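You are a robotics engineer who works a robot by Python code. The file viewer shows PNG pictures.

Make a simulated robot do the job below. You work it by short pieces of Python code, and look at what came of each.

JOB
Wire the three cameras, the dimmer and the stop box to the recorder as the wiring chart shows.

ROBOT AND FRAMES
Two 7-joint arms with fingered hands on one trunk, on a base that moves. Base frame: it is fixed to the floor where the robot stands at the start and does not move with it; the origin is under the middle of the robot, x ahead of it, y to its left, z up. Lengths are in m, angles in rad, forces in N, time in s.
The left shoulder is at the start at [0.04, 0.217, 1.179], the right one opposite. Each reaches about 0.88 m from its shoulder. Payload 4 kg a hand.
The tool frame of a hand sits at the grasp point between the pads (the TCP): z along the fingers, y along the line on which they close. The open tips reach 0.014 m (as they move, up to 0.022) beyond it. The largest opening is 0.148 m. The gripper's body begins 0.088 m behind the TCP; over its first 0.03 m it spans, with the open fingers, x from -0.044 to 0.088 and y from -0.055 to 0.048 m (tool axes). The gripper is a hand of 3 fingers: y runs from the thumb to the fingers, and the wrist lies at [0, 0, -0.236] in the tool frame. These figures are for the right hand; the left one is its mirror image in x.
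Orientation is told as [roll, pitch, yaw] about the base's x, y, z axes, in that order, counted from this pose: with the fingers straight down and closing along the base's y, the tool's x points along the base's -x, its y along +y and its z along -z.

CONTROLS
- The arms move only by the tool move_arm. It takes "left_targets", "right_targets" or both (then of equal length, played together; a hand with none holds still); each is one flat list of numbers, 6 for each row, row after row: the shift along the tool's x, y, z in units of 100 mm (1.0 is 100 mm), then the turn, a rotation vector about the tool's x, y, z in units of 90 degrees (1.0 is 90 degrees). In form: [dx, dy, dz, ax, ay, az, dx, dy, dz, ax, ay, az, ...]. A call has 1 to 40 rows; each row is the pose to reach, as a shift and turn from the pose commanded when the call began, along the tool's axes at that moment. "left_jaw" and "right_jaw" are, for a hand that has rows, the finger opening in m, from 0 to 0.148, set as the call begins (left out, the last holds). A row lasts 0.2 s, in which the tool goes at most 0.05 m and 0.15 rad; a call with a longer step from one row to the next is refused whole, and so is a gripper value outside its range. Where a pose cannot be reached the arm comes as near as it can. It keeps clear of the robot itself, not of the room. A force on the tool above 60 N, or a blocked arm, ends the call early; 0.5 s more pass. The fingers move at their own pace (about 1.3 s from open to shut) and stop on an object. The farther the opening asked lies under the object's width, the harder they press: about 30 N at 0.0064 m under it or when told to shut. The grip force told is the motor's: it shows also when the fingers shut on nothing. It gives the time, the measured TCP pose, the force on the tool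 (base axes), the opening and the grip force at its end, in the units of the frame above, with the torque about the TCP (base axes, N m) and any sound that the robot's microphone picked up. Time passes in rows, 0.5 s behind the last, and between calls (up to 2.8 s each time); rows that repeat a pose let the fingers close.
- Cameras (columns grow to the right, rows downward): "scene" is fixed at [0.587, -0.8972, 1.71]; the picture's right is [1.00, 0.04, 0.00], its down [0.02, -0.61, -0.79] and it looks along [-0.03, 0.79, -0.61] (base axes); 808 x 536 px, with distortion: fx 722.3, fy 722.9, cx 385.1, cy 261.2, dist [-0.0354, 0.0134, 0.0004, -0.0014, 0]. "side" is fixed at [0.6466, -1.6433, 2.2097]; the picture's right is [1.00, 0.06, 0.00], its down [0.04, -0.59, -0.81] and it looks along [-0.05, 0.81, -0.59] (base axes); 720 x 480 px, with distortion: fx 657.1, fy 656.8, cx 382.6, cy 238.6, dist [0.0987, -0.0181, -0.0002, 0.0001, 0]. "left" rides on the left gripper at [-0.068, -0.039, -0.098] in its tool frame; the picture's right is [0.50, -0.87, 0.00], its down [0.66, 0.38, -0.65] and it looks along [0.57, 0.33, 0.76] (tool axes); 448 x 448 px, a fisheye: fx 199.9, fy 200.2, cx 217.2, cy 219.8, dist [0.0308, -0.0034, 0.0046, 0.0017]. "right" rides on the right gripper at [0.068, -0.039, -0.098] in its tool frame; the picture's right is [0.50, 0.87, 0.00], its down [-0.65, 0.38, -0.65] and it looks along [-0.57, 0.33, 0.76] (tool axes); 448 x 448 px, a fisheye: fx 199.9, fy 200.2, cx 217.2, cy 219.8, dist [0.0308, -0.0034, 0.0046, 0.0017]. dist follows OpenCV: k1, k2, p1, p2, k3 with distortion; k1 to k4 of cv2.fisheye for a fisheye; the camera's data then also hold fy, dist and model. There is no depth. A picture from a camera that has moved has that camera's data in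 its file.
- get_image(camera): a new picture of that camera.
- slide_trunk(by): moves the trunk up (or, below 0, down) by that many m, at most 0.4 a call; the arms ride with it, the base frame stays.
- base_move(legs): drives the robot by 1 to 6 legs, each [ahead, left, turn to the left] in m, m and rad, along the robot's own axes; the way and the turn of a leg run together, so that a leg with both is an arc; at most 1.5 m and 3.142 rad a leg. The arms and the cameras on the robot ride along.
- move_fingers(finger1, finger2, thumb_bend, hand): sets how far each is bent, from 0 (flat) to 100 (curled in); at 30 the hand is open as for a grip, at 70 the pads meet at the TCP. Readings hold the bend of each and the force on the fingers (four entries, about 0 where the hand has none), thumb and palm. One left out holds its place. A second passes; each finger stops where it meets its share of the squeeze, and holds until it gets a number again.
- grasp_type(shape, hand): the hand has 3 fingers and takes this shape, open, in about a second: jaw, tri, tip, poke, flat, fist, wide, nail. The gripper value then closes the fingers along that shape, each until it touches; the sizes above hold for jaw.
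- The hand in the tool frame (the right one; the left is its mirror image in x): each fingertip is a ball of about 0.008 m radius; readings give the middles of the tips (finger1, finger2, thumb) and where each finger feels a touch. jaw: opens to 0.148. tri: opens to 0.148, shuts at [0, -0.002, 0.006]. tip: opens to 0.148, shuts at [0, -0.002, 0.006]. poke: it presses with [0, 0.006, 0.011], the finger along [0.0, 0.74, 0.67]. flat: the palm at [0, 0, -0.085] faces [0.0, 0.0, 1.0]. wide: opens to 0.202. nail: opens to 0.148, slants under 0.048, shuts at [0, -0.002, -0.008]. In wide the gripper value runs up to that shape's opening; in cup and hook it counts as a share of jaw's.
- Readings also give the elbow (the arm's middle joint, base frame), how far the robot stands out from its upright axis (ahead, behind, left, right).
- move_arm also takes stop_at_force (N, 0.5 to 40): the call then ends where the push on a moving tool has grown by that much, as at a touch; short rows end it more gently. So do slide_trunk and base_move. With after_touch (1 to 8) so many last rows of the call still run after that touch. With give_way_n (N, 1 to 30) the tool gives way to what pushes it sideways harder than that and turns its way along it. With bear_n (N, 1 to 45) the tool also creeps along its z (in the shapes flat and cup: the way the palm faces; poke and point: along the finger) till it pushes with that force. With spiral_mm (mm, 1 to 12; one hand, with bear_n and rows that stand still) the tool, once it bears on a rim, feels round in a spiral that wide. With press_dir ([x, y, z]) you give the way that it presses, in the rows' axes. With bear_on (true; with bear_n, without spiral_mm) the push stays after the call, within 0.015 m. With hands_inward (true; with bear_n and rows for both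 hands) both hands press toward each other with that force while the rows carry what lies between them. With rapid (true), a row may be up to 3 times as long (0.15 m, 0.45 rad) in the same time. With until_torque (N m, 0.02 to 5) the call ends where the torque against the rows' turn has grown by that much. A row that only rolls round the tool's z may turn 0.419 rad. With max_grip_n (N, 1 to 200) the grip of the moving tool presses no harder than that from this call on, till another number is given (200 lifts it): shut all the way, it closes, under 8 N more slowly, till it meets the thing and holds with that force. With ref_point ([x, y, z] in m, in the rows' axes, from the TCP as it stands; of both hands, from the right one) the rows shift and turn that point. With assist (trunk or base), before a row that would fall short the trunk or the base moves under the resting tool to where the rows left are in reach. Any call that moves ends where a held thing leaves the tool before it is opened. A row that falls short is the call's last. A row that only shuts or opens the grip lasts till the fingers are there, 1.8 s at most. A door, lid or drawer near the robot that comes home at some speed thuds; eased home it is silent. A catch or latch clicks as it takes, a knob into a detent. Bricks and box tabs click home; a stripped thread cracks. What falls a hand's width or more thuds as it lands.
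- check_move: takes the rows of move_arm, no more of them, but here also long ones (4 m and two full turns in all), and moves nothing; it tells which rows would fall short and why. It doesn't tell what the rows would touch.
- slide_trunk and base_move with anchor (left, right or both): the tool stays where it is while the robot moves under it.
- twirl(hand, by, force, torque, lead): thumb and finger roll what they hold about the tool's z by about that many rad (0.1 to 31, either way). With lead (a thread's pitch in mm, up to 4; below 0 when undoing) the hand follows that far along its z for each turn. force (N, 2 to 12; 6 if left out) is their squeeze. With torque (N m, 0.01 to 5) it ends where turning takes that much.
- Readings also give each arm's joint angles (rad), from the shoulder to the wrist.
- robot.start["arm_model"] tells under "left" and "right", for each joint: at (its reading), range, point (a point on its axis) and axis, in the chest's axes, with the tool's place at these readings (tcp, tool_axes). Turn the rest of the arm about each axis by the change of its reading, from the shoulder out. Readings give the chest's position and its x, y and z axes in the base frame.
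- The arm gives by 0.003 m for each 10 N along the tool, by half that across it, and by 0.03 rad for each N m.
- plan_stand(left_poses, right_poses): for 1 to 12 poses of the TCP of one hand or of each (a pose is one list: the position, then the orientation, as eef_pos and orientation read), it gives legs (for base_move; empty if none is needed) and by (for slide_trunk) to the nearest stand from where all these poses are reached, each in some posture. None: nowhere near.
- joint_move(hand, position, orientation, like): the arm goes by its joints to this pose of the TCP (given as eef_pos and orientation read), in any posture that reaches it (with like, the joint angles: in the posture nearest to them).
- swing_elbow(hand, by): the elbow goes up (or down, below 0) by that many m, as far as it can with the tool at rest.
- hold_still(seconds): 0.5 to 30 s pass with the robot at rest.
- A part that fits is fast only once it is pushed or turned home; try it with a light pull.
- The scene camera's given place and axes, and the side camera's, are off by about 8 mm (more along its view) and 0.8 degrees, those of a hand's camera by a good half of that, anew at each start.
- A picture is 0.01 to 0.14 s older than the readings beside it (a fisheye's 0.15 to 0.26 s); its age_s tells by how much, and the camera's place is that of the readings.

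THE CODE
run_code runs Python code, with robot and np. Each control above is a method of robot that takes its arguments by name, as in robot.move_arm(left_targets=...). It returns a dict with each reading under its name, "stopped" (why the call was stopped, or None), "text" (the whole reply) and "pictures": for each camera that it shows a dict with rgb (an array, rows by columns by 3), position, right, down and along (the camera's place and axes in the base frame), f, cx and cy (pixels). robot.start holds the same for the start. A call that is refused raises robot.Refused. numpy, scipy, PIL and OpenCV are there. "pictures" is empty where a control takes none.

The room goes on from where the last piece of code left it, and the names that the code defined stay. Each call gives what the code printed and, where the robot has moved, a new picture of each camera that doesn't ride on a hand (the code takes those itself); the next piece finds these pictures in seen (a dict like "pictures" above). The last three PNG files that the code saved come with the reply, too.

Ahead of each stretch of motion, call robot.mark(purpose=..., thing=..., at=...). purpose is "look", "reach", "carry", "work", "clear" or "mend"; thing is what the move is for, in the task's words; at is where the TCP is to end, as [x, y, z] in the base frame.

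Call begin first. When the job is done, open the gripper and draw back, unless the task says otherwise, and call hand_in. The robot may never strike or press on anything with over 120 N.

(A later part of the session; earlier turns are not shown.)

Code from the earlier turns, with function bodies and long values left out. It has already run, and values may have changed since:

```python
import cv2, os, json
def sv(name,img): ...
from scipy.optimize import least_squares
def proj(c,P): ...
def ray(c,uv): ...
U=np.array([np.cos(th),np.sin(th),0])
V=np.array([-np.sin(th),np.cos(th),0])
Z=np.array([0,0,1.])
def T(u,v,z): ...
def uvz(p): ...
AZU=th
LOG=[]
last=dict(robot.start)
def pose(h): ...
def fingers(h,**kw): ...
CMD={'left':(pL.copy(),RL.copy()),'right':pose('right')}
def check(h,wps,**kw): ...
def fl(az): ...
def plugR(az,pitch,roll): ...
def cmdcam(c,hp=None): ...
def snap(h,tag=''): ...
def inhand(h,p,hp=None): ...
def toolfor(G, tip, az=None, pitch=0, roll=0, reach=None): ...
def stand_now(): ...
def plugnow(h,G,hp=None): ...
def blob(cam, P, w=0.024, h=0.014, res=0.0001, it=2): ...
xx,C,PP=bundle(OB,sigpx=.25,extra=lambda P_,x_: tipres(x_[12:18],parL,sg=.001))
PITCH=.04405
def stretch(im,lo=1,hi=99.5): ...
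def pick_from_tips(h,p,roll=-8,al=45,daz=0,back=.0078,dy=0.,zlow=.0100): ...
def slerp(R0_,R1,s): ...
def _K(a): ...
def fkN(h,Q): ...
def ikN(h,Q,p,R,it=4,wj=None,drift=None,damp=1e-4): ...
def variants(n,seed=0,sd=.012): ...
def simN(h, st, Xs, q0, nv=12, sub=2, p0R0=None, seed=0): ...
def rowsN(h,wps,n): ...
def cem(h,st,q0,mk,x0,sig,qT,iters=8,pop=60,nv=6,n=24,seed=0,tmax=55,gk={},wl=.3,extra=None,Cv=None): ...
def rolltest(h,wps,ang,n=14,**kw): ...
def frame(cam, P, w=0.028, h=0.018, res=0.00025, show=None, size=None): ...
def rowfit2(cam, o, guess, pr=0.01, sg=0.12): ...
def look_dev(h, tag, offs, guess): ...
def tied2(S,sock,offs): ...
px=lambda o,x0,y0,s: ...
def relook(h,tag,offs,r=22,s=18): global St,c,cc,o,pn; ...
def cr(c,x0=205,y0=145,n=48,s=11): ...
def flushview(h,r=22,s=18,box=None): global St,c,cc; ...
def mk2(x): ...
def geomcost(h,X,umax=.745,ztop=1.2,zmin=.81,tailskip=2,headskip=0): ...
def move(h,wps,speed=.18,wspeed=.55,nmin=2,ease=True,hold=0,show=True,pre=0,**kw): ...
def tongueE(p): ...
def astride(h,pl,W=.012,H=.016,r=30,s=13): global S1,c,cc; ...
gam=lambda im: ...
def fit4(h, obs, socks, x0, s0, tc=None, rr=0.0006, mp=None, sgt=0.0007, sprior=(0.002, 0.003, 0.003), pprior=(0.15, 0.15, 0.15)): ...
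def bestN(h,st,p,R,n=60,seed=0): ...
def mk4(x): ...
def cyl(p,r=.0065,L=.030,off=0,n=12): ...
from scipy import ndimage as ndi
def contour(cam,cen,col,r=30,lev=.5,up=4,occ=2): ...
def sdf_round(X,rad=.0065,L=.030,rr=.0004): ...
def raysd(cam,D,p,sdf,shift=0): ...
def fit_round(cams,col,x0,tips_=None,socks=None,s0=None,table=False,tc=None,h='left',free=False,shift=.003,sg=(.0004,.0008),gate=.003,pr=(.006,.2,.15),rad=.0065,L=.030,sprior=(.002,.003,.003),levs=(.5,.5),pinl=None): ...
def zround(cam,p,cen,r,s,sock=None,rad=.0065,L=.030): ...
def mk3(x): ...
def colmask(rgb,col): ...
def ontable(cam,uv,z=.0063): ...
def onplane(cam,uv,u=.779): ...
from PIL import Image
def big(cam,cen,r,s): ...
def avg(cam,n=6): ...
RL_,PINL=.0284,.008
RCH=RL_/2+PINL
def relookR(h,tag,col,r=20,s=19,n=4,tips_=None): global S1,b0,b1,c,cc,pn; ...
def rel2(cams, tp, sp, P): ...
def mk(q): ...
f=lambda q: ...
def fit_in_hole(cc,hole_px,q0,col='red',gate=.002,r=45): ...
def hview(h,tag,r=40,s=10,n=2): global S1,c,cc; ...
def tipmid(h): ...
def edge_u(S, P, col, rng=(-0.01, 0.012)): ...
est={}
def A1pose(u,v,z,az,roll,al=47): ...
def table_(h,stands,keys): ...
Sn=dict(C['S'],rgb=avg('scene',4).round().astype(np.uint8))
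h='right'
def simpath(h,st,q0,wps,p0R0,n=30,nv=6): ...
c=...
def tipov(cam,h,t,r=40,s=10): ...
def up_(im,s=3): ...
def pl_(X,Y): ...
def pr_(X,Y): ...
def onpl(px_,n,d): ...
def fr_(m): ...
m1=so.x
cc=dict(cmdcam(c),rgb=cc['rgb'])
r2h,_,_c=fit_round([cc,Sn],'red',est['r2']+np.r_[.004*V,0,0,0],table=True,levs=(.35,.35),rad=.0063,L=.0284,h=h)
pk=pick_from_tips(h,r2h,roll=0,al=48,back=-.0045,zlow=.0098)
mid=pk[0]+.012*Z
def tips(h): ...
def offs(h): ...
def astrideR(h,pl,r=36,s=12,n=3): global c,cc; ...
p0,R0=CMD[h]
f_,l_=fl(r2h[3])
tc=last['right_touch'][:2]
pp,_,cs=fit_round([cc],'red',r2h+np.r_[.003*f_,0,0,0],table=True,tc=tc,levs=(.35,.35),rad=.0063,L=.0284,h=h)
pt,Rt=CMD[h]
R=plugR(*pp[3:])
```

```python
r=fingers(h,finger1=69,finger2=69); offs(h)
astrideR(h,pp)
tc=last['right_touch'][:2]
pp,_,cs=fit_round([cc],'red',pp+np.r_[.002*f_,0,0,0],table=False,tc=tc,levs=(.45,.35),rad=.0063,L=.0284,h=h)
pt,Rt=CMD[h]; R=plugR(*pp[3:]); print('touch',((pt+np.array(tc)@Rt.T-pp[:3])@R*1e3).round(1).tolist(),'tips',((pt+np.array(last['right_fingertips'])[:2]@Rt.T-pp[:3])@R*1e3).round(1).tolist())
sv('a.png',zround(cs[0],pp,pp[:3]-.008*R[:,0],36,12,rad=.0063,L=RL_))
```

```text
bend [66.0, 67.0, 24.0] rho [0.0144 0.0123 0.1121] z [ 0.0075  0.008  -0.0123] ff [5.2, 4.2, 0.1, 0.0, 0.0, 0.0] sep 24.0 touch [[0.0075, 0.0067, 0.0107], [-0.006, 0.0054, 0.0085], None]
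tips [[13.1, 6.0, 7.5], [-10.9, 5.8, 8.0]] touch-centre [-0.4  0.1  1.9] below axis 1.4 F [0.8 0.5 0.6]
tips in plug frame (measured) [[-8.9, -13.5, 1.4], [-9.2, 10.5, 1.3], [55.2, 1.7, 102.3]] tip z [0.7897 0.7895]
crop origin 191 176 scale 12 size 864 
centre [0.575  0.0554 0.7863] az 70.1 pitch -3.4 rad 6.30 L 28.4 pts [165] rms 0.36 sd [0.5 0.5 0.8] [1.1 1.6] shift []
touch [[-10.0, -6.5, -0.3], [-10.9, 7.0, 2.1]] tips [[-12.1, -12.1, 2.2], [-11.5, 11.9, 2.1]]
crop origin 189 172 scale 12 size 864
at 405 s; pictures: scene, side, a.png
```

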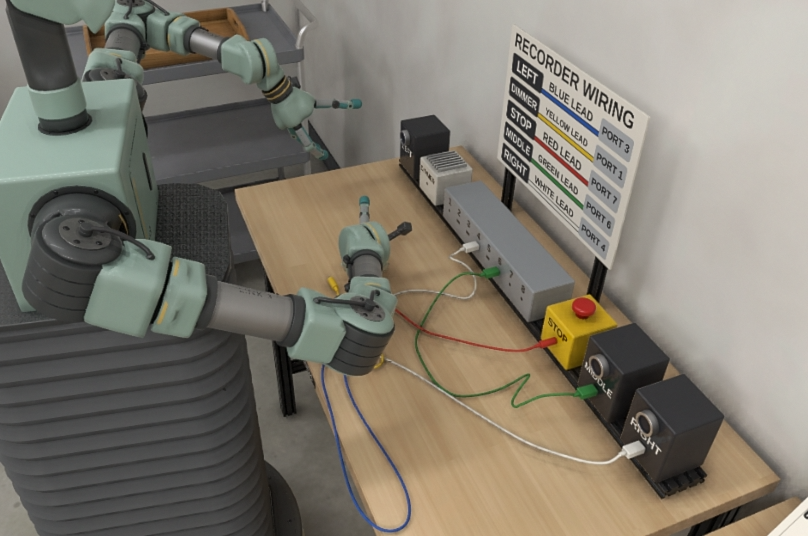

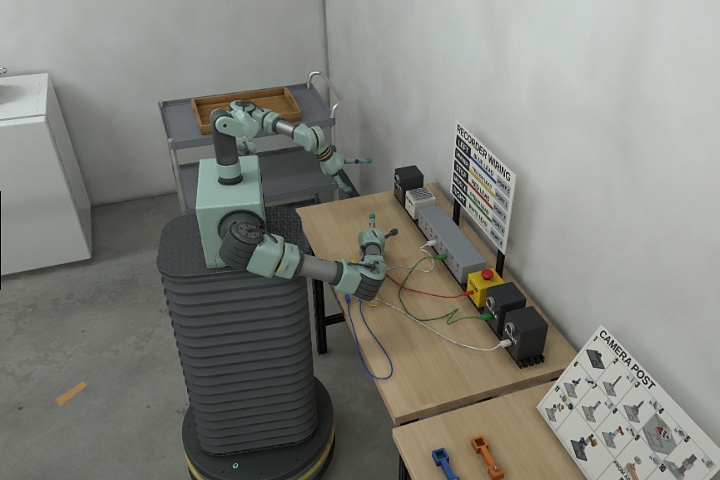

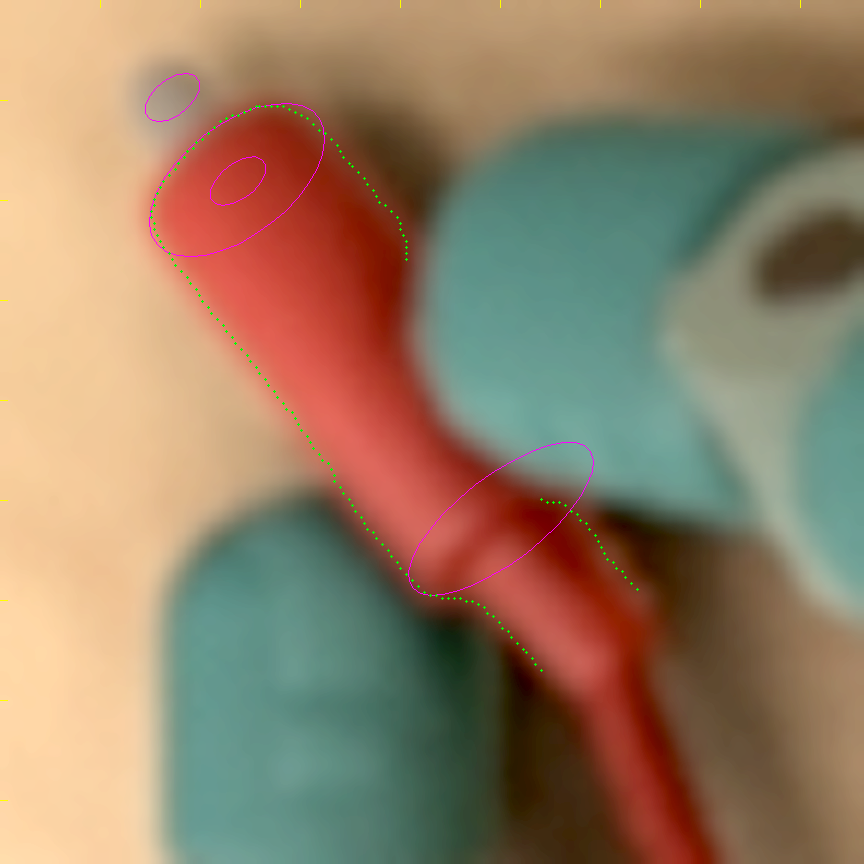

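```python
G=inhand(h,pp); RL=np.radians(20); sock=T(.7795,-.181,.8345)
pre=toolfor(G,sock-.020*U,roll=RL,reach=RCH); p0,R0=CMD[h]
wp=[(p0+T(0,-.004,.03),R0),(p0+T(.02,-.04,.075),slerp(R0,pre[1],.2)),(T(.665,-.165,.885),slerp(R0,pre[1],.85)),(pre[0]+T(-.018,-.003,.008),pre[1]),pre]
q1=simpath(h,stand_now(),last['right_joint angles'],wp,CMD[h]); txt=check(h,wp,speed=.11,wspeed=.45); print(txt[:120])
if txt.startswith('every row'):
    robot.mark(purpose='carry',thing='red lead plug to port 7',at=[float(a) for a in pre[0]])
    r=move(h,wp,speed=.11,wspeed=.45,hold=3); tips(h); offs(h)
    c=snap(h,'p7 pre'); cc=cmdcam(c); cc=dict(cc,rgb=avg(h,4).round().astype(np.uint8)); S1=dict(C['S'],rgb=avg('scene',4).round().astype(np.uint8))
    pn=plugnow(h,G); cen=pn[:3]+.018*U
    sv('a.png',np.hstack([zround(cc,pn,cen,50,8,sock=sock,rad=.0063,L=RL_),zround(S1,pn,cen,50,8,sock=sock,rad=.0063,L=RL_)]))
    Image.fromarray(gam(cc['rgb'])).resize((896,896),Image.LANCZOS).save('b.png')
```

```text
end [ 0.85  0.25 -1.06  1.55  0.6  -1.19 -1.67] sign [-1 -1 -1 -1 -1 -1] step 0.06 min|q6| [0.67 0.68 0.67 0.67 0.68 0.67] margin [0.14 0.13 0.14 0.14 0.13 0.14] err 0.0000 T 2.7
every row is in reach
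right fingertips at the last pose, as now bent (base frame): [[0.743, 0.112, 0.833], [0.734, 0.133
t 408.8 right uvz [ 0.7238 -0.185   0.8457] F [-0.2 -0.4  0. ] w 0.1046 gf 5.6 q [ 0.92  0.29 -1.18  1.56  0.61 -1.15 -1.57]
  rows 20 err mm [ 0.6 -1.  -0.1] rot [-0.004  0.001  0.002]
bend [67.0, 66.0, 24.0] rho [0.0129 0.0137 0.1121] z [ 0.0069  0.0076 -0.0123] ff [5.9, 5.8, 0.0, 0.0, 0.0, 0.0] sep 22.7 touch [[0.0056, 0.0068, 0.0076], [-0.0072, 0.0094, 0.0086], None]
tips [[11.4, 6.0, 6.9], [-11.2, 7.9, 7.6]] touch-centre [-0.9  1.1  0.8] below axis 1.4 F [-0.2 -0.4  0. ]
crop origin 156 133 scale 8 size 800 
crop origin 448 236 scale 8 size 800
at 409 s; pictures: scene, side, a.png, b.png
```

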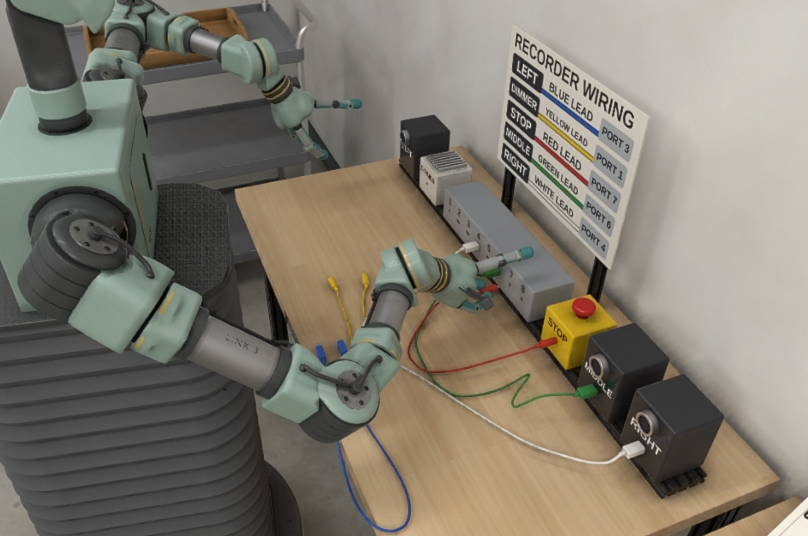

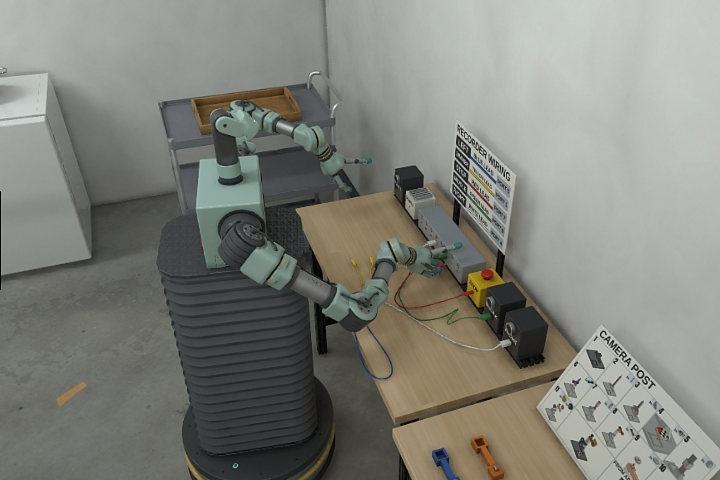

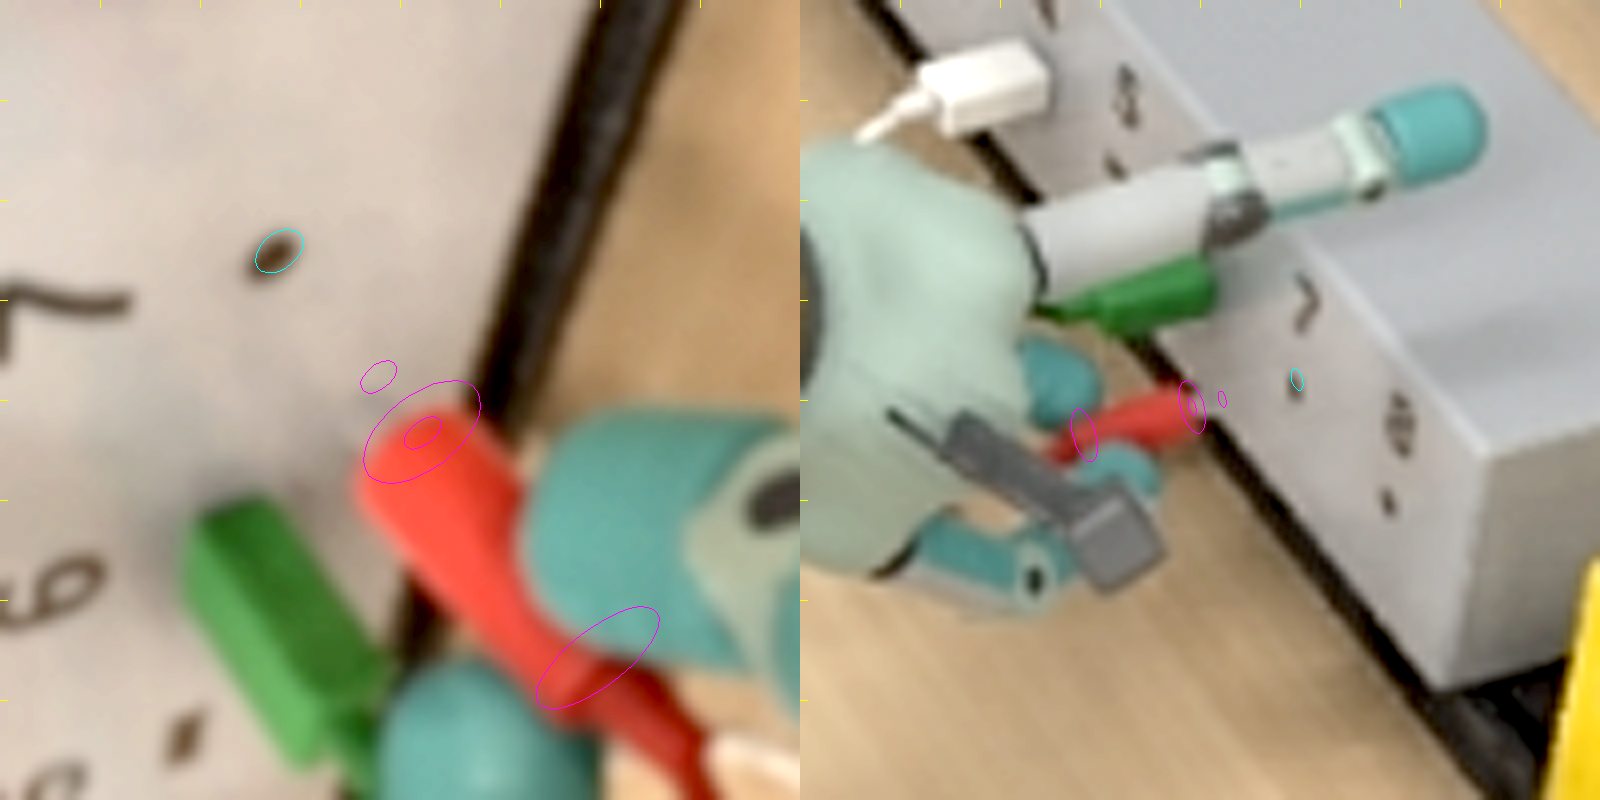

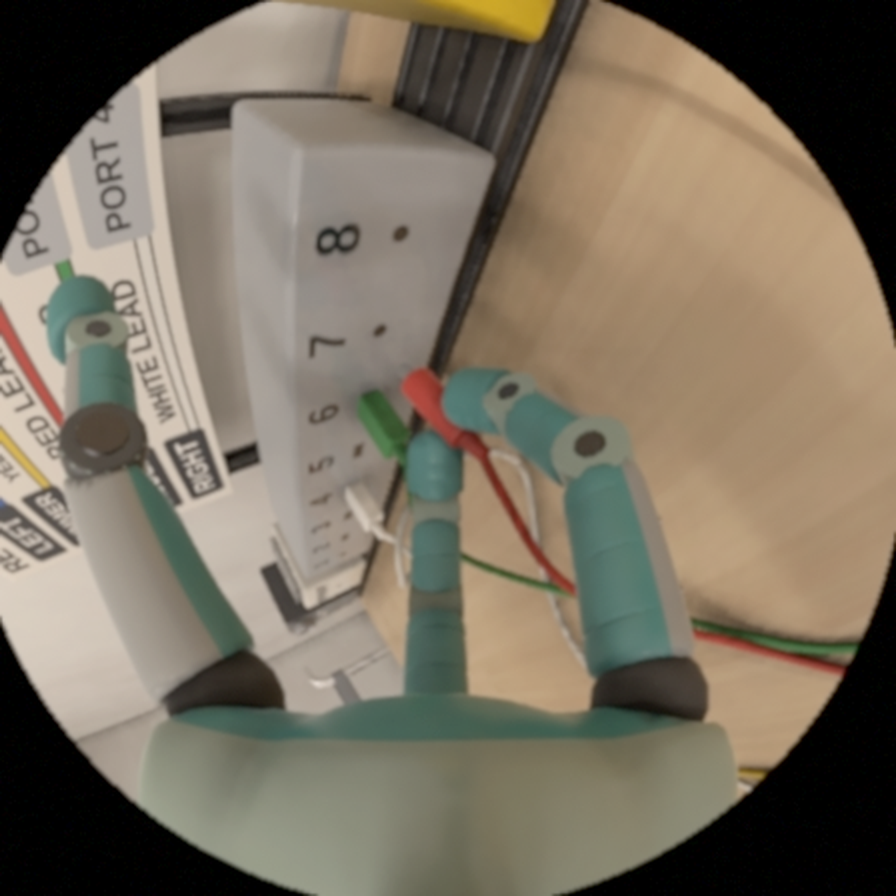

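```python
b0=blob(cc,sock,w=.016,h=.016,it=4); b1=blob(S1,sock-.003*Z,w=.02,h=.018,it=4); b8=blob(cc,sock-PITCH*V,w=.016,h=.016,it=4); b81=blob(S1,sock-PITCH*V-.003*Z,w=.02,h=.018,it=4)
for b_,P in((b0,sock),(b8,sock-PITCH*V),(b1,sock),(b81,sock-PITCH*V)): print(b_[0].round(2),(uvz(b_[1]-P)*1e3).round(2),np.round(b_[2],4))
tc=last['right_touch'][:2]
for lv in(.35,.45):
    pp,s_,cs=fit_round([cc,S1],'red',pn,socks=[b0[0],b1[0]],s0=sock,tc=tc,levs=(lv,.35),rad=.0063,L=.0284,h=h,pinl=.008,gate=.004)
cen=pp[:3]+.014*U
sv('a.png',np.hstack([zround(cs[0],pp,cen,36,11,sock=s_,rad=.0063,L=RL_),zround(cs[1],pp,cen,22,18,sock=s_,rad=.0063,L=RL_)]))
sv('b.png',np.hstack([cv2.resize(stretch(big(cc,pp[:3]+.02*U,14,1).mean(2)),None,fx=24,fy=24,interpolation=cv2.INTER_CUBIC),cv2.resize(stretch(big(S1,pp[:3]+.02*U,14,1).mean(2)),None,fx=24,fy=24,interpolation=cv2.INTER_CUBIC)]))
```

```text
[189.45 164.89] [-0.    0.84  0.77] [0.0053 0.0051]
[199.95 116.37] [-0.    1.66  0.17] [0.0053 0.0053]
[509.34 284.11] [-0.    0.44 -3.22] [0.0064 0.0068]
[521.07 298.42] [-0.    0.65 -3.19] [0.0062 0.0065]
centre [ 0.7356 -0.1801  0.8354] az -0.5 pitch 5.7 rad 6.30 L 28.4 pts [149, 51] rms 0.44 sd [0.4 1.1 0.7] [1.5 1.3] shift [ 0.1 -1.6 -2. ]
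tip-sock [-20.9   0.7   1.8] sock [ 0.7786 -0.181   0.8358] pinch [-11.2   0.7   1. ]
centre [ 0.7371 -0.1787  0.8344] az 5.1 pitch 0.8 rad 6.30 L 28.4 pts [152, 52] rms 0.46 sd [0.4 1.1 0.7] [1.4 1.2] shift [ 0.1 -1.7 -2.3]
tip-sock [-19.6   4.1  -1. ] sock [ 0.7788 -0.1808  0.8357] pinch [-12.7   0.4   1.1]
crop origin 172 153 scale 11 size 792 
crop origin 474 265 scale 18 size 792 
origin 190 170 1
origin 485 271 1
at 409 s; pictures: a.png, b.png
```

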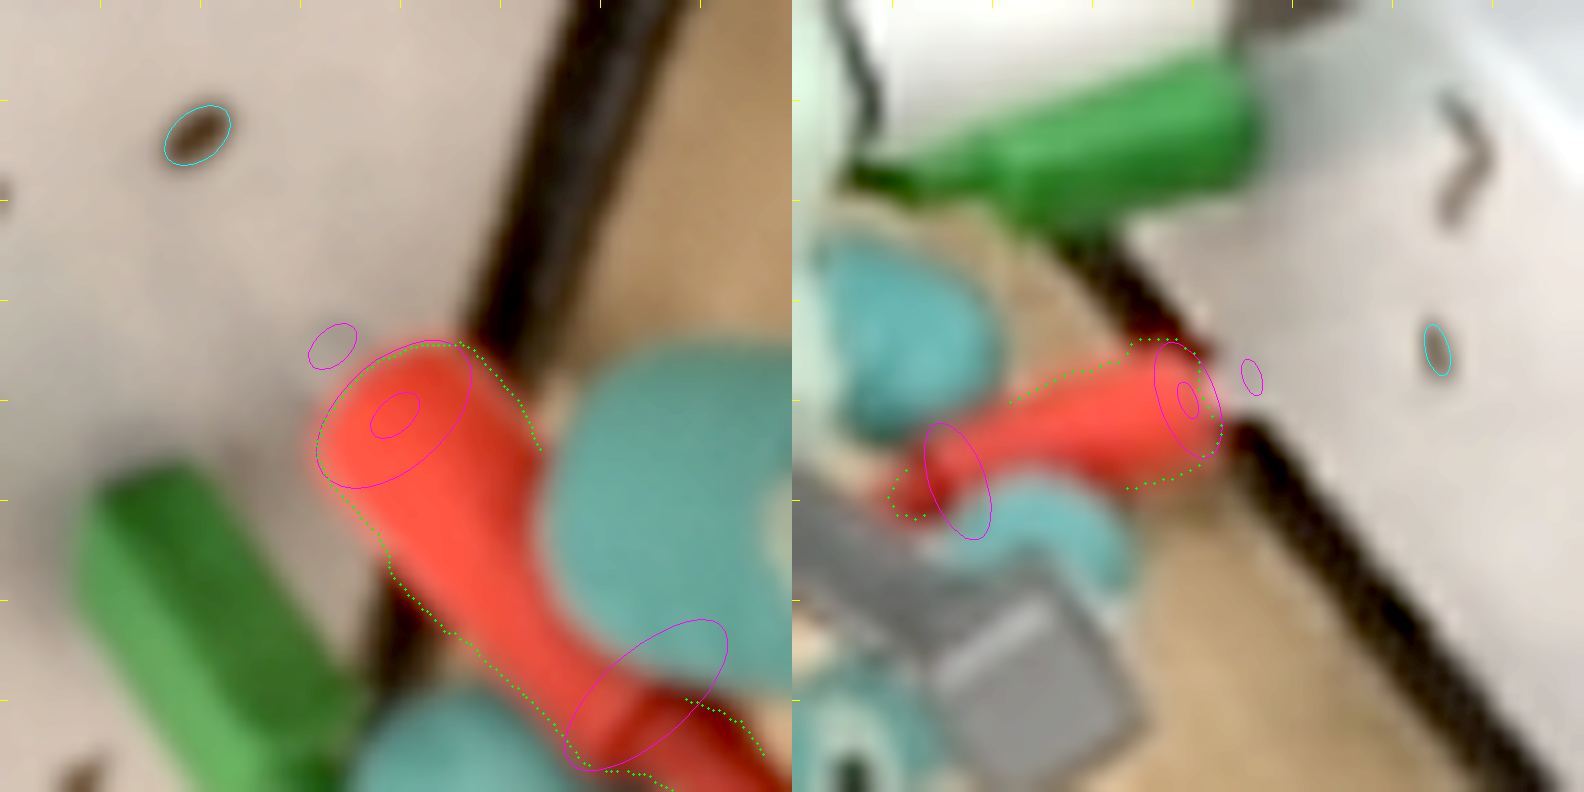

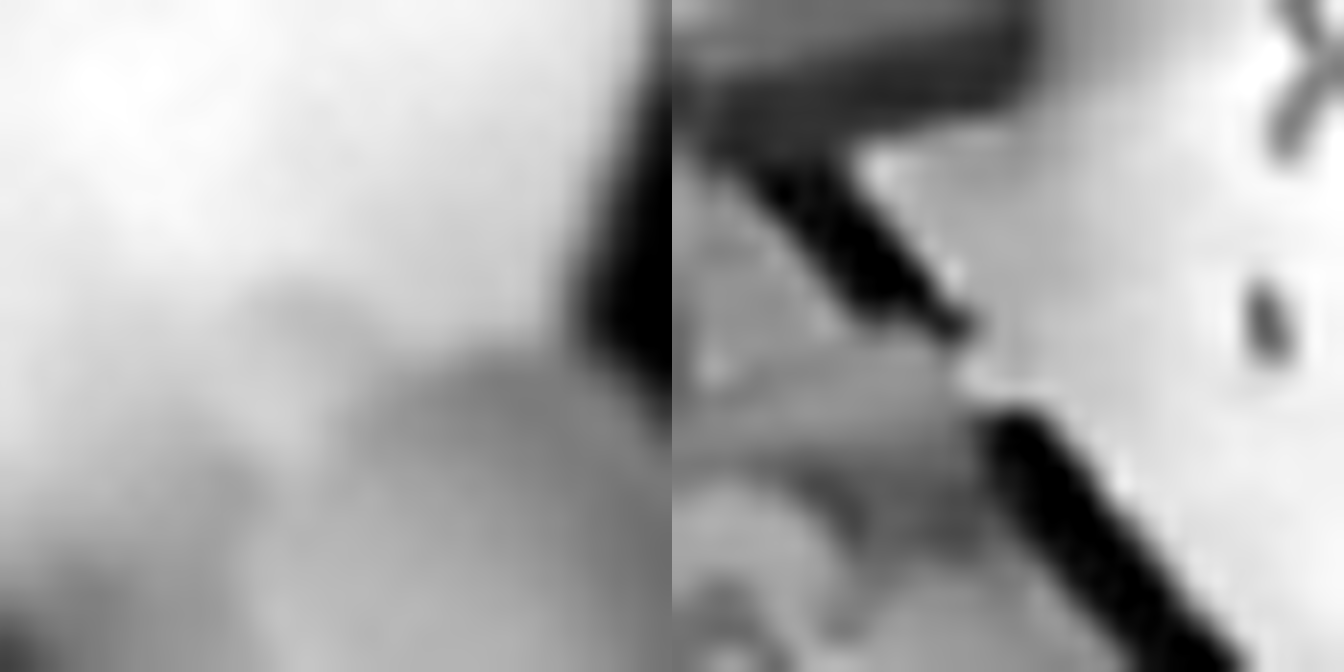

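```python
def chan(rgb,col):
    f=rgb.astype(np.float32); return {'red':f[...,0]-f[...,1],'yellow':(f[...,0]+f[...,1])/2-f[...,2],'blue':f[...,2]-f[...,0]}[col]
def edgepts(cam,P,col,w=2.5):
    # move rough contour points to the half-way level across the edge
    m=chan(cam['rgb'],col); g=ndi.gaussian_filter(m,1.); gy,gx=np.gradient(g); s=lambda a,Q:ndi.map_coordinates(a,[Q[...,1],Q[...,0]],order=3)
    n=np.c_[s(gx,P),s(gy,P)]; n/=np.linalg.norm(n,axis=1)[:,None]+1e-9; t=np.linspace(-w,w,41)
    for _ in range(2):
        pr=s(m,P[:,None]+t[None,:,None]*n[:,None]); lo,hi=pr[:,:3].mean(1),pr[:,-3:].mean(1); k=((pr-lo[:,None])/(hi-lo+1e-6)[:,None]).clip(0,1)
        P=P+n*(w-2*w*k.mean(1))[:,None]
    return P[hi-lo>18]
def fit_held(h,cams,col,x0,s0,socks,tc,tips_=None,yaw0=0.,syaw=1.5,d0=None,ssd=(.001,.003,.003),rb=.0004,use=(1,1),vb=True):
    pt,Rt=CMD[h]; n=len(cams)-1
    Cs=[edgepts(c_,contour(c_,x0[:3],col,r=45 if i==0 else 22,lev=.35,occ=3 if i==0 else 2),col,2.5 if i==0 else 2.) for i,c_ in enumerate(cams)]; Ds=[ray(c_,P) for c_,P in zip(cams,Cs)]
    p=np.r_[x0[:5],np.zeros(2),s0,np.zeros(3*n)]; tm=np.array(last[h+'_fingertips'])[:2].mean(0)
    for it,g in enumerate((.004,.002,.0012)):
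        sel=[]
        for i,c_ in enumerate(cams):
            d,xx=raysd(c_,Ds[i],np.r_[p[:5],0],lambda X:sdf_round(X,.0063,RL_),p[7+3*i:10+3*i] if i else 0); sel.append((np.abs(d-p[5+i])<g*(1+.4*i))&(xx>-.022)&bool(use[i]))
        def f(q):
            r=[]; pp=np.r_[q[:5],0]; R=plugR(*pp[3:])
            for i,c_ in enumerate(cams):
                d=q[7+3*i:10+3*i] if i else 0
                if sel[i].any(): r.append((raysd(c_,Ds[i][sel[i]],pp,lambda X:sdf_round(X,.0063,RL_),d)[0]-q[5+i])/(.0004,.0008)[i]/3.5)
                if tips_ and tips_[i] is not None: r.append((proj(c_,q[:3]+d+R[:,0]*RCH)[0]-tips_[i])/.4)
                if socks and socks[i] is not None:
                    for k,uv in socks[i].items(): r.append((proj(c_,q[7:10]+k*V+d)[0]-uv)/(.25 if i==0 else .3))
            r.append(q[10:]/.003); r.append((q[:5]-x0[:5])/np.r_[[.006]*3,.2,.2]); r.append(q[5:7]/rb); r.append(uvz(q[7:10]-s0)/1 if False else np.array([(q[7:10]-s0)@a for a in(U,V,Z)])/ssd)
            if tc is not None:
                e=((pt+Rt@(np.mean(tc,0)*.6+tm*[.4,0,0]+np.mean(tc,0)*[0,.4,.4]))-q[:3])@R; ax=R.T@Rt[:,0]; a1=np.array([0,ax[1],ax[2]]); a1/=np.linalg.norm(a1); a2=np.cross([1,0,0],a1); a2*=np.sign(a2@(R.T@-Rt[:,2]))
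                r.append([e@a1/.0005,(e@a2-(.0013 if d0 is None else d0))/.001,(np.degrees(np.arcsin(ax[0]))-yaw0)/syaw])
            return np.concatenate(r)
        so=least_squares(f,p,x_scale=[.001]*3+[.05]*2+[.001]*(5+3*n),loss='soft_l1',max_nfev=30); p=so.x
    pp=np.r_[p[:5],0]; R=plugR(*pp[3:]); Cv=np.linalg.inv(so.jac.T@so.jac); g_=lambda q:np.array([(q[:3]+plugR(q[3],q[4],0)[:,0]*RCH-q[7:10])@a for a in(U,V,Z)])
    J=np.array([(g_(p+1e-5*e)-g_(p))/1e-5 for e in np.eye(len(p))]).T
    if vb: print('centre',uvz(p[:3]),'az %.1f pitch %.1f'%tuple(np.degrees(p[3:5]-[AZU,0])),'edge bias',(p[5:7]*1e3).round(2),'pts',[int(s_.sum()) for s_ in sel],'rms %.2f'%np.sqrt(np.mean(so.fun**2)),'shift',(p[10:]*1e3).round(1),'last res',so.fun[-3:].round(1))
    print('tip-sock',(g_(p)*1e3).round(1),'sd',(np.sqrt(np.diag(J@Cv@J.T))*1e3).round(1),'sock',uvz(p[7:10]))
    return pp,p[7:10],[dict(c_,position=c_['position']-(p[7+3*i:10+3*i] if i else 0),pts=Cs[i][sel[i]]) for i,c_ in enumerate(cams)]
b5=blob(cc,sock+2*PITCH*V,w=.026,h=.014,it=4); print(b5[0],uvz(b5[1]-sock-2*PITCH*V)*1e3)
SK=[{0:b0[0],-PITCH:b8[0],2*PITCH:b5[0]},{0:b1[0],-PITCH:b81[0]}]
for use in((1,1),(1,0)):
    pp,s_,cs=fit_held(h,[cc,S1],'red',pn,sock,SK,tc,use=use)
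pp,s_,cs=fit_held(h,[cc,S1],'red',pn,sock,SK,tc,syaw=10)
pp,s_,cs=fit_held(h,[cc,S1],'red',pn,sock,SK,tc)
cen=pp[:3]+.014*U
sv('a.png',np.hstack([zround(cs[0],pp,cen,36,11,sock=s_,rad=.0063,L=RL_),zround(cs[1],pp,cen,22,18,sock=s_,rad=.0063,L=RL_)]))
```

```text
[178.6955 224.9301] [-0.     -2.3477  1.5958]
centre [ 0.7361 -0.1794  0.8349] az -1.1 pitch 5.7 edge bias [-0.01  0.04] pts [113, 50] rms 0.39 shift [-0.7 -1.8 -2.7] last res [ 0.   0.3 -0.7]
tip-sock [-23.1  -1.3   3.3] sd [0.9 1.3 1.1] sock [ 0.7813 -0.1785  0.8338]
centre [ 0.7357 -0.1797  0.8351] az -2.3 pitch 6.7 edge bias [-0.02  0.  ] pts [115, 0] rms 0.43 shift [-0.8 -1.9 -3.1] last res [-0.2  0.2 -0.2]
tip-sock [-23.7  -2.3   3.9] sd [1.  1.2 1. ] sock [ 0.7815 -0.1784  0.8338]
centre [ 0.737  -0.1785  0.8343] az 3.3 pitch 2.2 edge bias [0.11 0.02] pts [108, 50] rms 0.37 shift [-0.8 -1.9 -2.8] last res [-0.1  0.2 -0.4]
tip-sock [-22.2   1.2   1.4] sd [1.  1.8 1.5] sock [ 0.7813 -0.1785  0.8338]
centre [ 0.7361 -0.1794  0.8349] az -1.1 pitch 5.7 edge bias [-0.01  0.04] pts [113, 50] rms 0.39 shift [-0.7 -1.8 -2.7] last res [ 0.   0.3 -0.7]
tip-sock [-23.1  -1.3   3.3] sd [0.9 1.3 1.1] sock [ 0.7813 -0.1785  0.8338]
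crop origin 172 154 scale 11 size 792 
crop origin 473 266 scale 18 size 792
at 409 s; pictures: a.png
```

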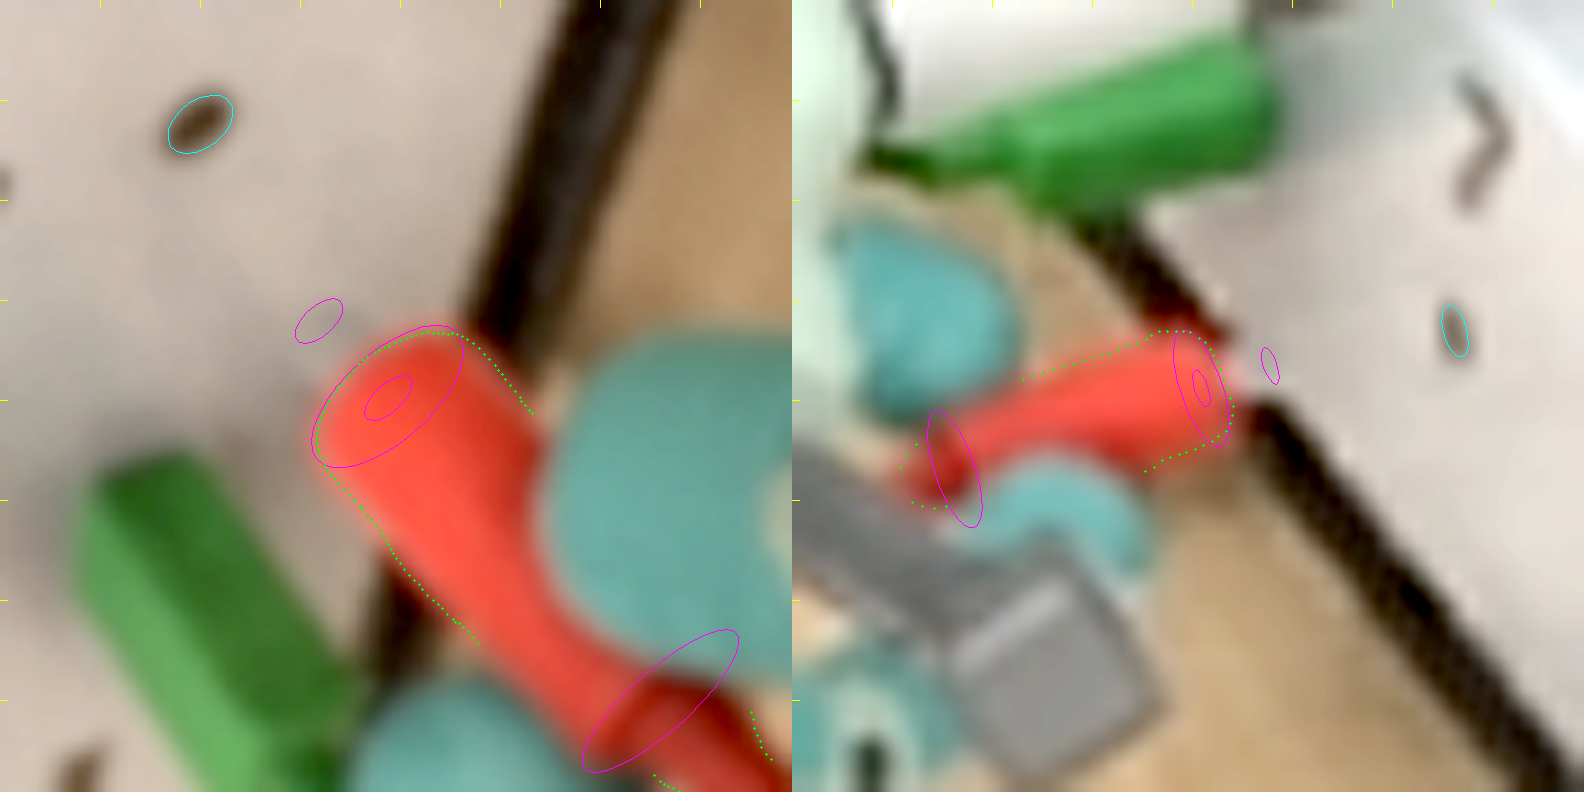

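```python
pp,s_,cs=fit_held(h,[cc,S1],'red',pn,sock,SK,tc,syaw=2.5,ssd=(.0008,.003,.003))
sock=s_.copy(); pp[5]=pn[5]; G=inhand(h,pp)
tg=toolfor(G,sock-.005*U,roll=RL,reach=RCH); print(uvz(tg[0]-CMD[h][0])*1e3)
robot.mark(purpose='carry',thing='red lead plug to port 7',at=[float(a) for a in tg[0]])
r=move(h,[tg],speed=.025,hold=3); tips(h); offs(h)
def grab(h,tag,n=5):
    global c,cc,S1,pn
    c=snap(h,tag); cc=dict(cmdcam(c),rgb=avg(h,n).round().astype(np.uint8)); S1=dict(C['S'],rgb=avg('scene',n).round().astype(np.uint8)); pn=plugnow(h,G)
grab(h,'p7 5'); tc=last['right_touch'][:2]
b0=blob(cc,sock,w=.011,h=.011,it=4); b8=blob(cc,sock-PITCH*V,w=.016,h=.016,it=4)
for b_,P in((b0,sock),(b8,sock-PITCH*V)): print(b_[0].round(2),(uvz(b_[1]-P)*1e3).round(2),np.round(b_[2],4))
SK=[{0:b0[0],-PITCH:b8[0]},SK[1]]
pp2,s2,cs2=fit_held(h,[cc,S1],'red',pn,sock,SK,tc,syaw=2.5,ssd=(.001,.0015,.0015))
def show2(cs,pp,s_,r=20,s=19):
    cen=pp[:3]+.02*U; g=lambda cam:cv2.cvtColor(cv2.resize(stretch(big(cam,cen,r,1).astype(np.float32)[...,1]),None,fx=s,fy=s,interpolation=cv2.INTER_CUBIC),cv2.COLOR_GRAY2RGB)
    sv('a.png',np.vstack([np.hstack([zround(c_,pp,cen,r,s,sock=s_,rad=.0063,L=RL_),g(c_)]) for c_ in cs]))
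show2(cs2,pp2,s2)
```

```text
centre [ 0.7363 -0.1792  0.8348] az 0.1 pitch 4.8 edge bias [0.02 0.03] pts [112, 50] rms 0.40 shift [-0.7 -1.8 -2.7] last res [-0.   0.2 -0.8]
tip-sock [-22.7  -0.6   2.7] sd [1.  1.5 1.2] sock [ 0.7811 -0.1786  0.8339]
[18.6285  0.5926  0.1641]
t 410.3 right uvz [ 0.7424 -0.185   0.8469] F [-0.  -0.5  0.2] w 0.1046 gf 5.7 q [ 0.99  0.25 -1.19  1.44  0.76 -1.15 -1.64]
  rows 7 err mm [ 0.7 -1.6  1. ] rot [0.001 0.003 0.006]
bend [67.0, 66.0, 24.0] rho [0.0129 0.0137 0.1121] z [ 0.0069  0.0076 -0.0123] ff [5.9, 5.7, 0.0, 0.0, 0.0, 0.0] sep 22.7 touch [[0.005, 0.0067, 0.0082], [-0.0074, 0.0091, 0.0086], None]
tips [[11.4, 6.0, 6.9], [-11.2, 7.9, 7.6]] touch-centre [-1.3  1.   1.2] below axis 1.5 F [-0.  -0.5  0.2]
[197.84 178.72] [-0.    0.08 -0.74] [0.0049 0.0049]
[210.9  128.11] [-0.    0.26 -1.38] [0.0053 0.0052]
centre [ 0.7542 -0.1783  0.8337] az 0.3 pitch 0.3 edge bias [-0.16 -0.32] pts [107, 38] rms 0.26 shift [-0.5 -1.5 -2. ] last res [-0.2  0.5 -0.9]
tip-sock [-4.5  0.4  0.9] sd [0.8 1.3 1.1] sock [ 0.7809 -0.1786  0.8329]
crop origin 182 165 scale 19 size 760 
origin 182 165 1
crop origin 486 264 scale 19 size 760 
origin 486 264 1
at 410 s; pictures: scene, side, a.png
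```

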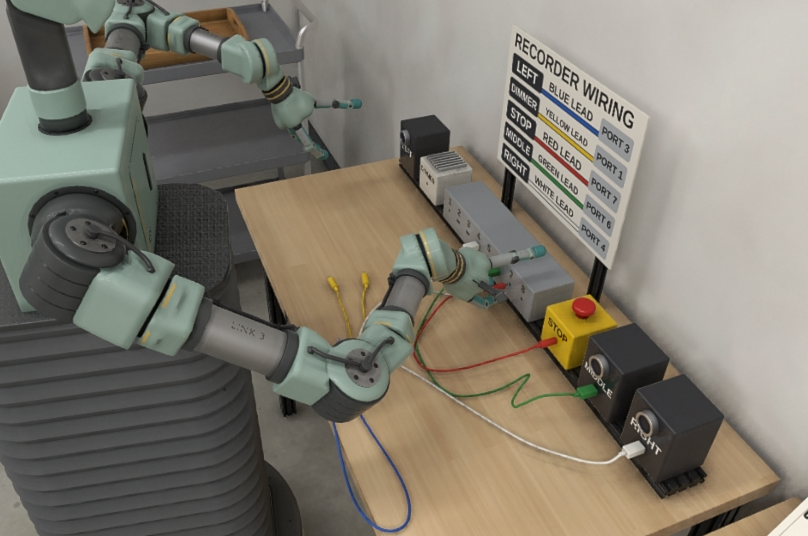

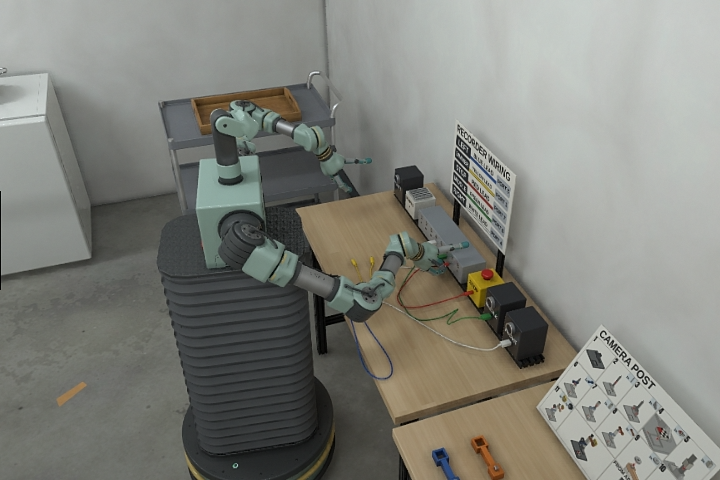

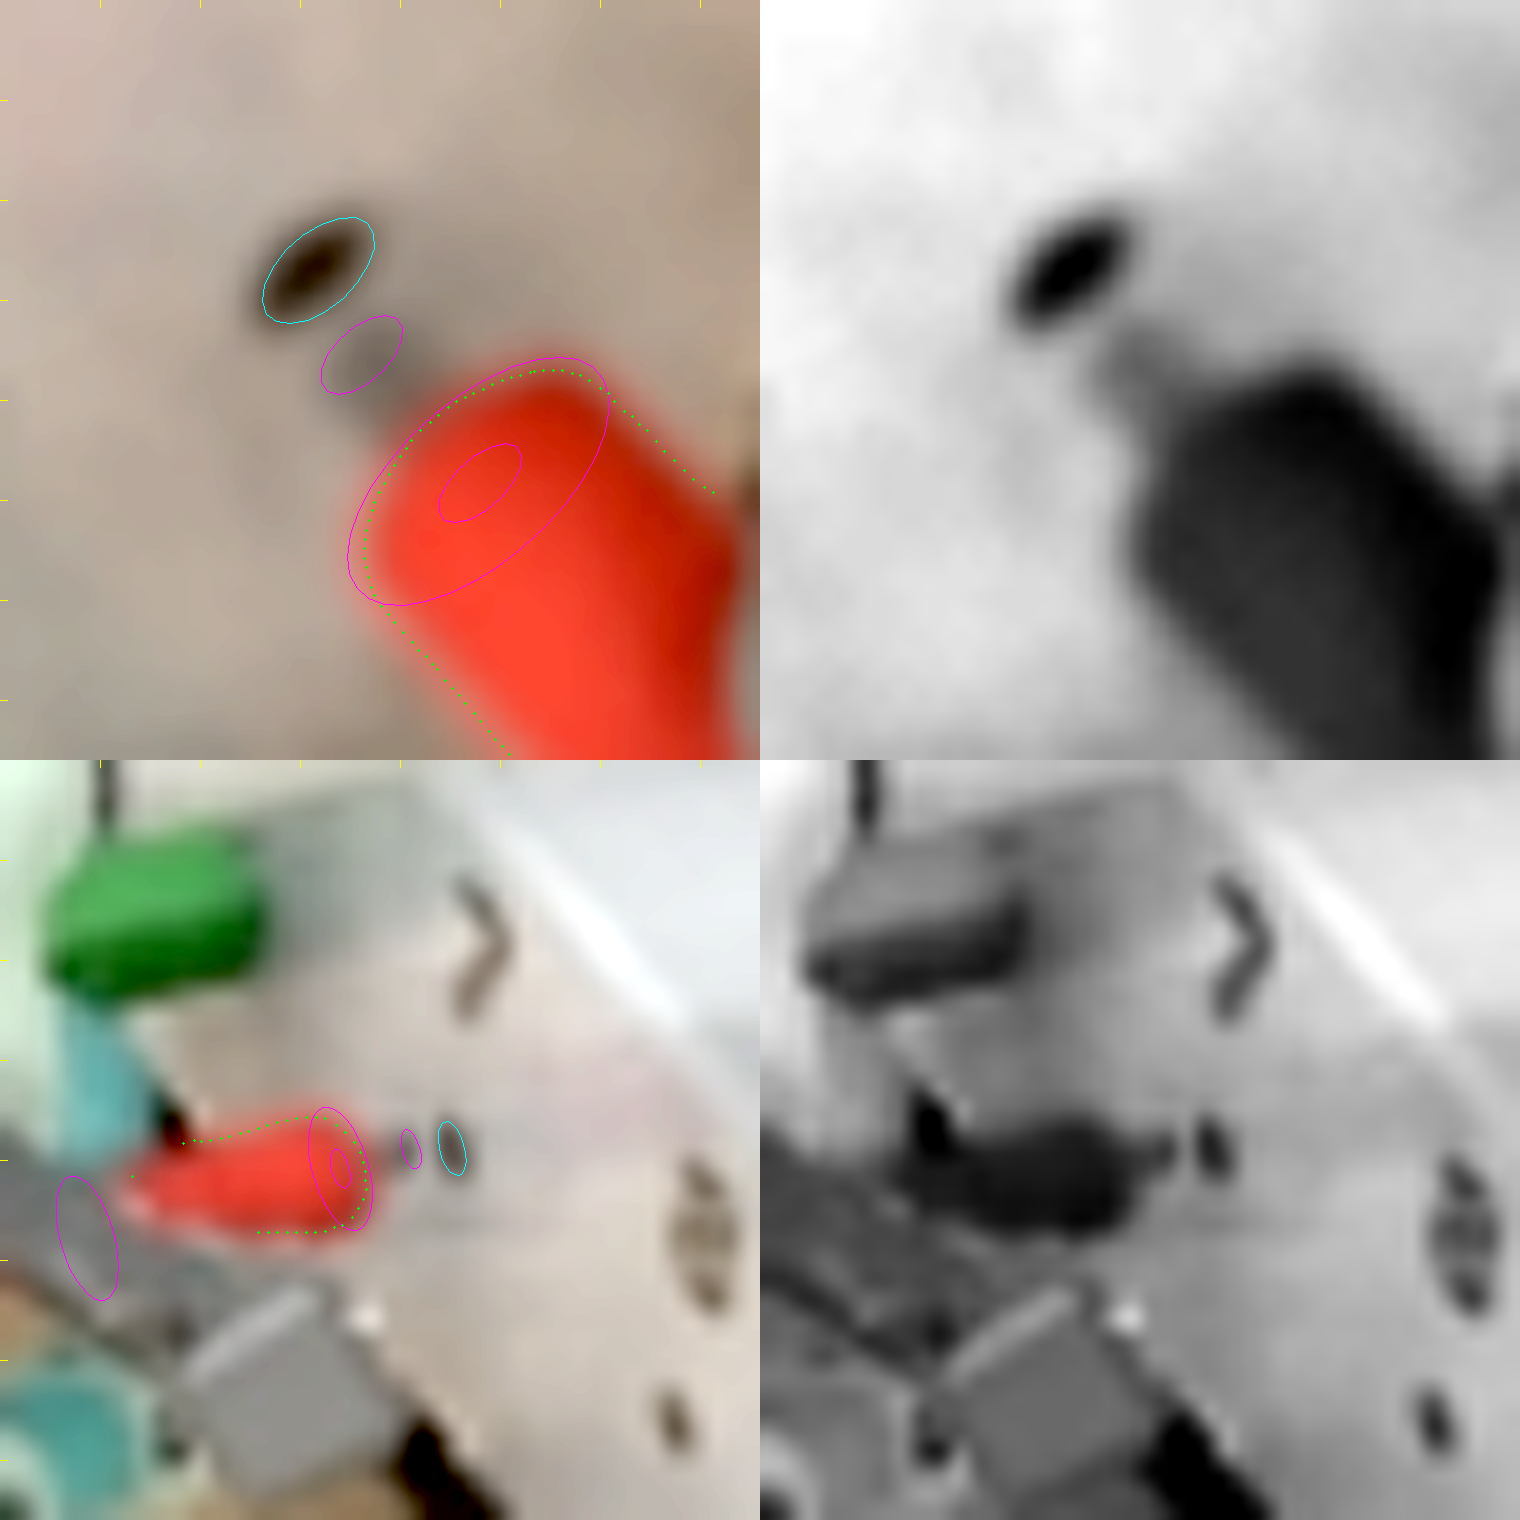

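```python
p0,R0=CMD[h]; sock=s2.copy(); pp2[5]=pn[5]; G=inhand(h,pp2)
robot.mark(purpose='work',thing='red lead plug into port 7',at=[float(a) for a in p0+T(.0085,0,0)])
r=move(h,[(p0+T(.003,-.0004,-.0009),R0),(p0+T(.0085,-.0004,-.0009),R0)],speed=.008,ease=False,hold=3); tips(h); offs(h); tipmid(h)
grab(h,'p7 in'); b8=blob(cc,sock-PITCH*V,w=.016,h=.016,it=4); print(b8[0].round(2),(uvz(b8[1]-sock+PITCH*V)*1e3).round(2)); tc=last['right_touch'][:2]
pp3,s3,cs3=fit_held(h,[cc,S1],'red',pn,sock,[{-PITCH:b8[0]+(b0[0]-proj(cs2[0],s2)[0])*0},{-PITCH:b81[0]}],tc,syaw=2.5,ssd=(.001,.0015,.0015))
show2(cs3,pp3,s3)
```

```text
t 412.1 right uvz [ 0.7511 -0.1843  0.8457] F [-0.1 -0.3  0.4] w 0.1034 gf 0.0 q [ 1.    0.24 -1.2   1.39  0.76 -1.12 -1.66]
STOPPED: stopped in row 7 (right hand): the held thing left the tool; the commanded pose is now the measured one
  rows 9 err mm [ 0.8 -0.4  0.7] rot [0.001 0.003 0.006]
bend [69.0, 69.0, 11.0] rho [0.009  0.0091 0.1121] z [ 0.0065  0.006  -0.0123] ff [0.0, 0.0, 0.0, 0.0, 0.1, 0.0] sep 15.9 touch None
touch [None, None]
tipmid [ 0.7527 -0.1814  0.8389] rel sock [-28.2  -2.8   6. ] meanF [ 0.1  0.3 -0.4]
[217.54 135.68] [-0.   -0.84  1.61]
centre [ 0.7634 -0.1793  0.8338] az -1.3 pitch -0.8 edge bias [0. 0.] pts [0, 0] rms 0.33 shift [-1.2 -1.7 -2.7] last res [ 0.  0. -0.]
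tip-sock [ 4.1 -0.9 -0.4] sd [6.1 2.7 6.1] sock [ 0.7815 -0.179   0.8339]
crop origin 182 165 scale 19 size 760 
origin 182 165 1
crop origin 490 264 scale 19 size 760 
origin 490 264 1
at 412 s; pictures: scene, side, a.png
```

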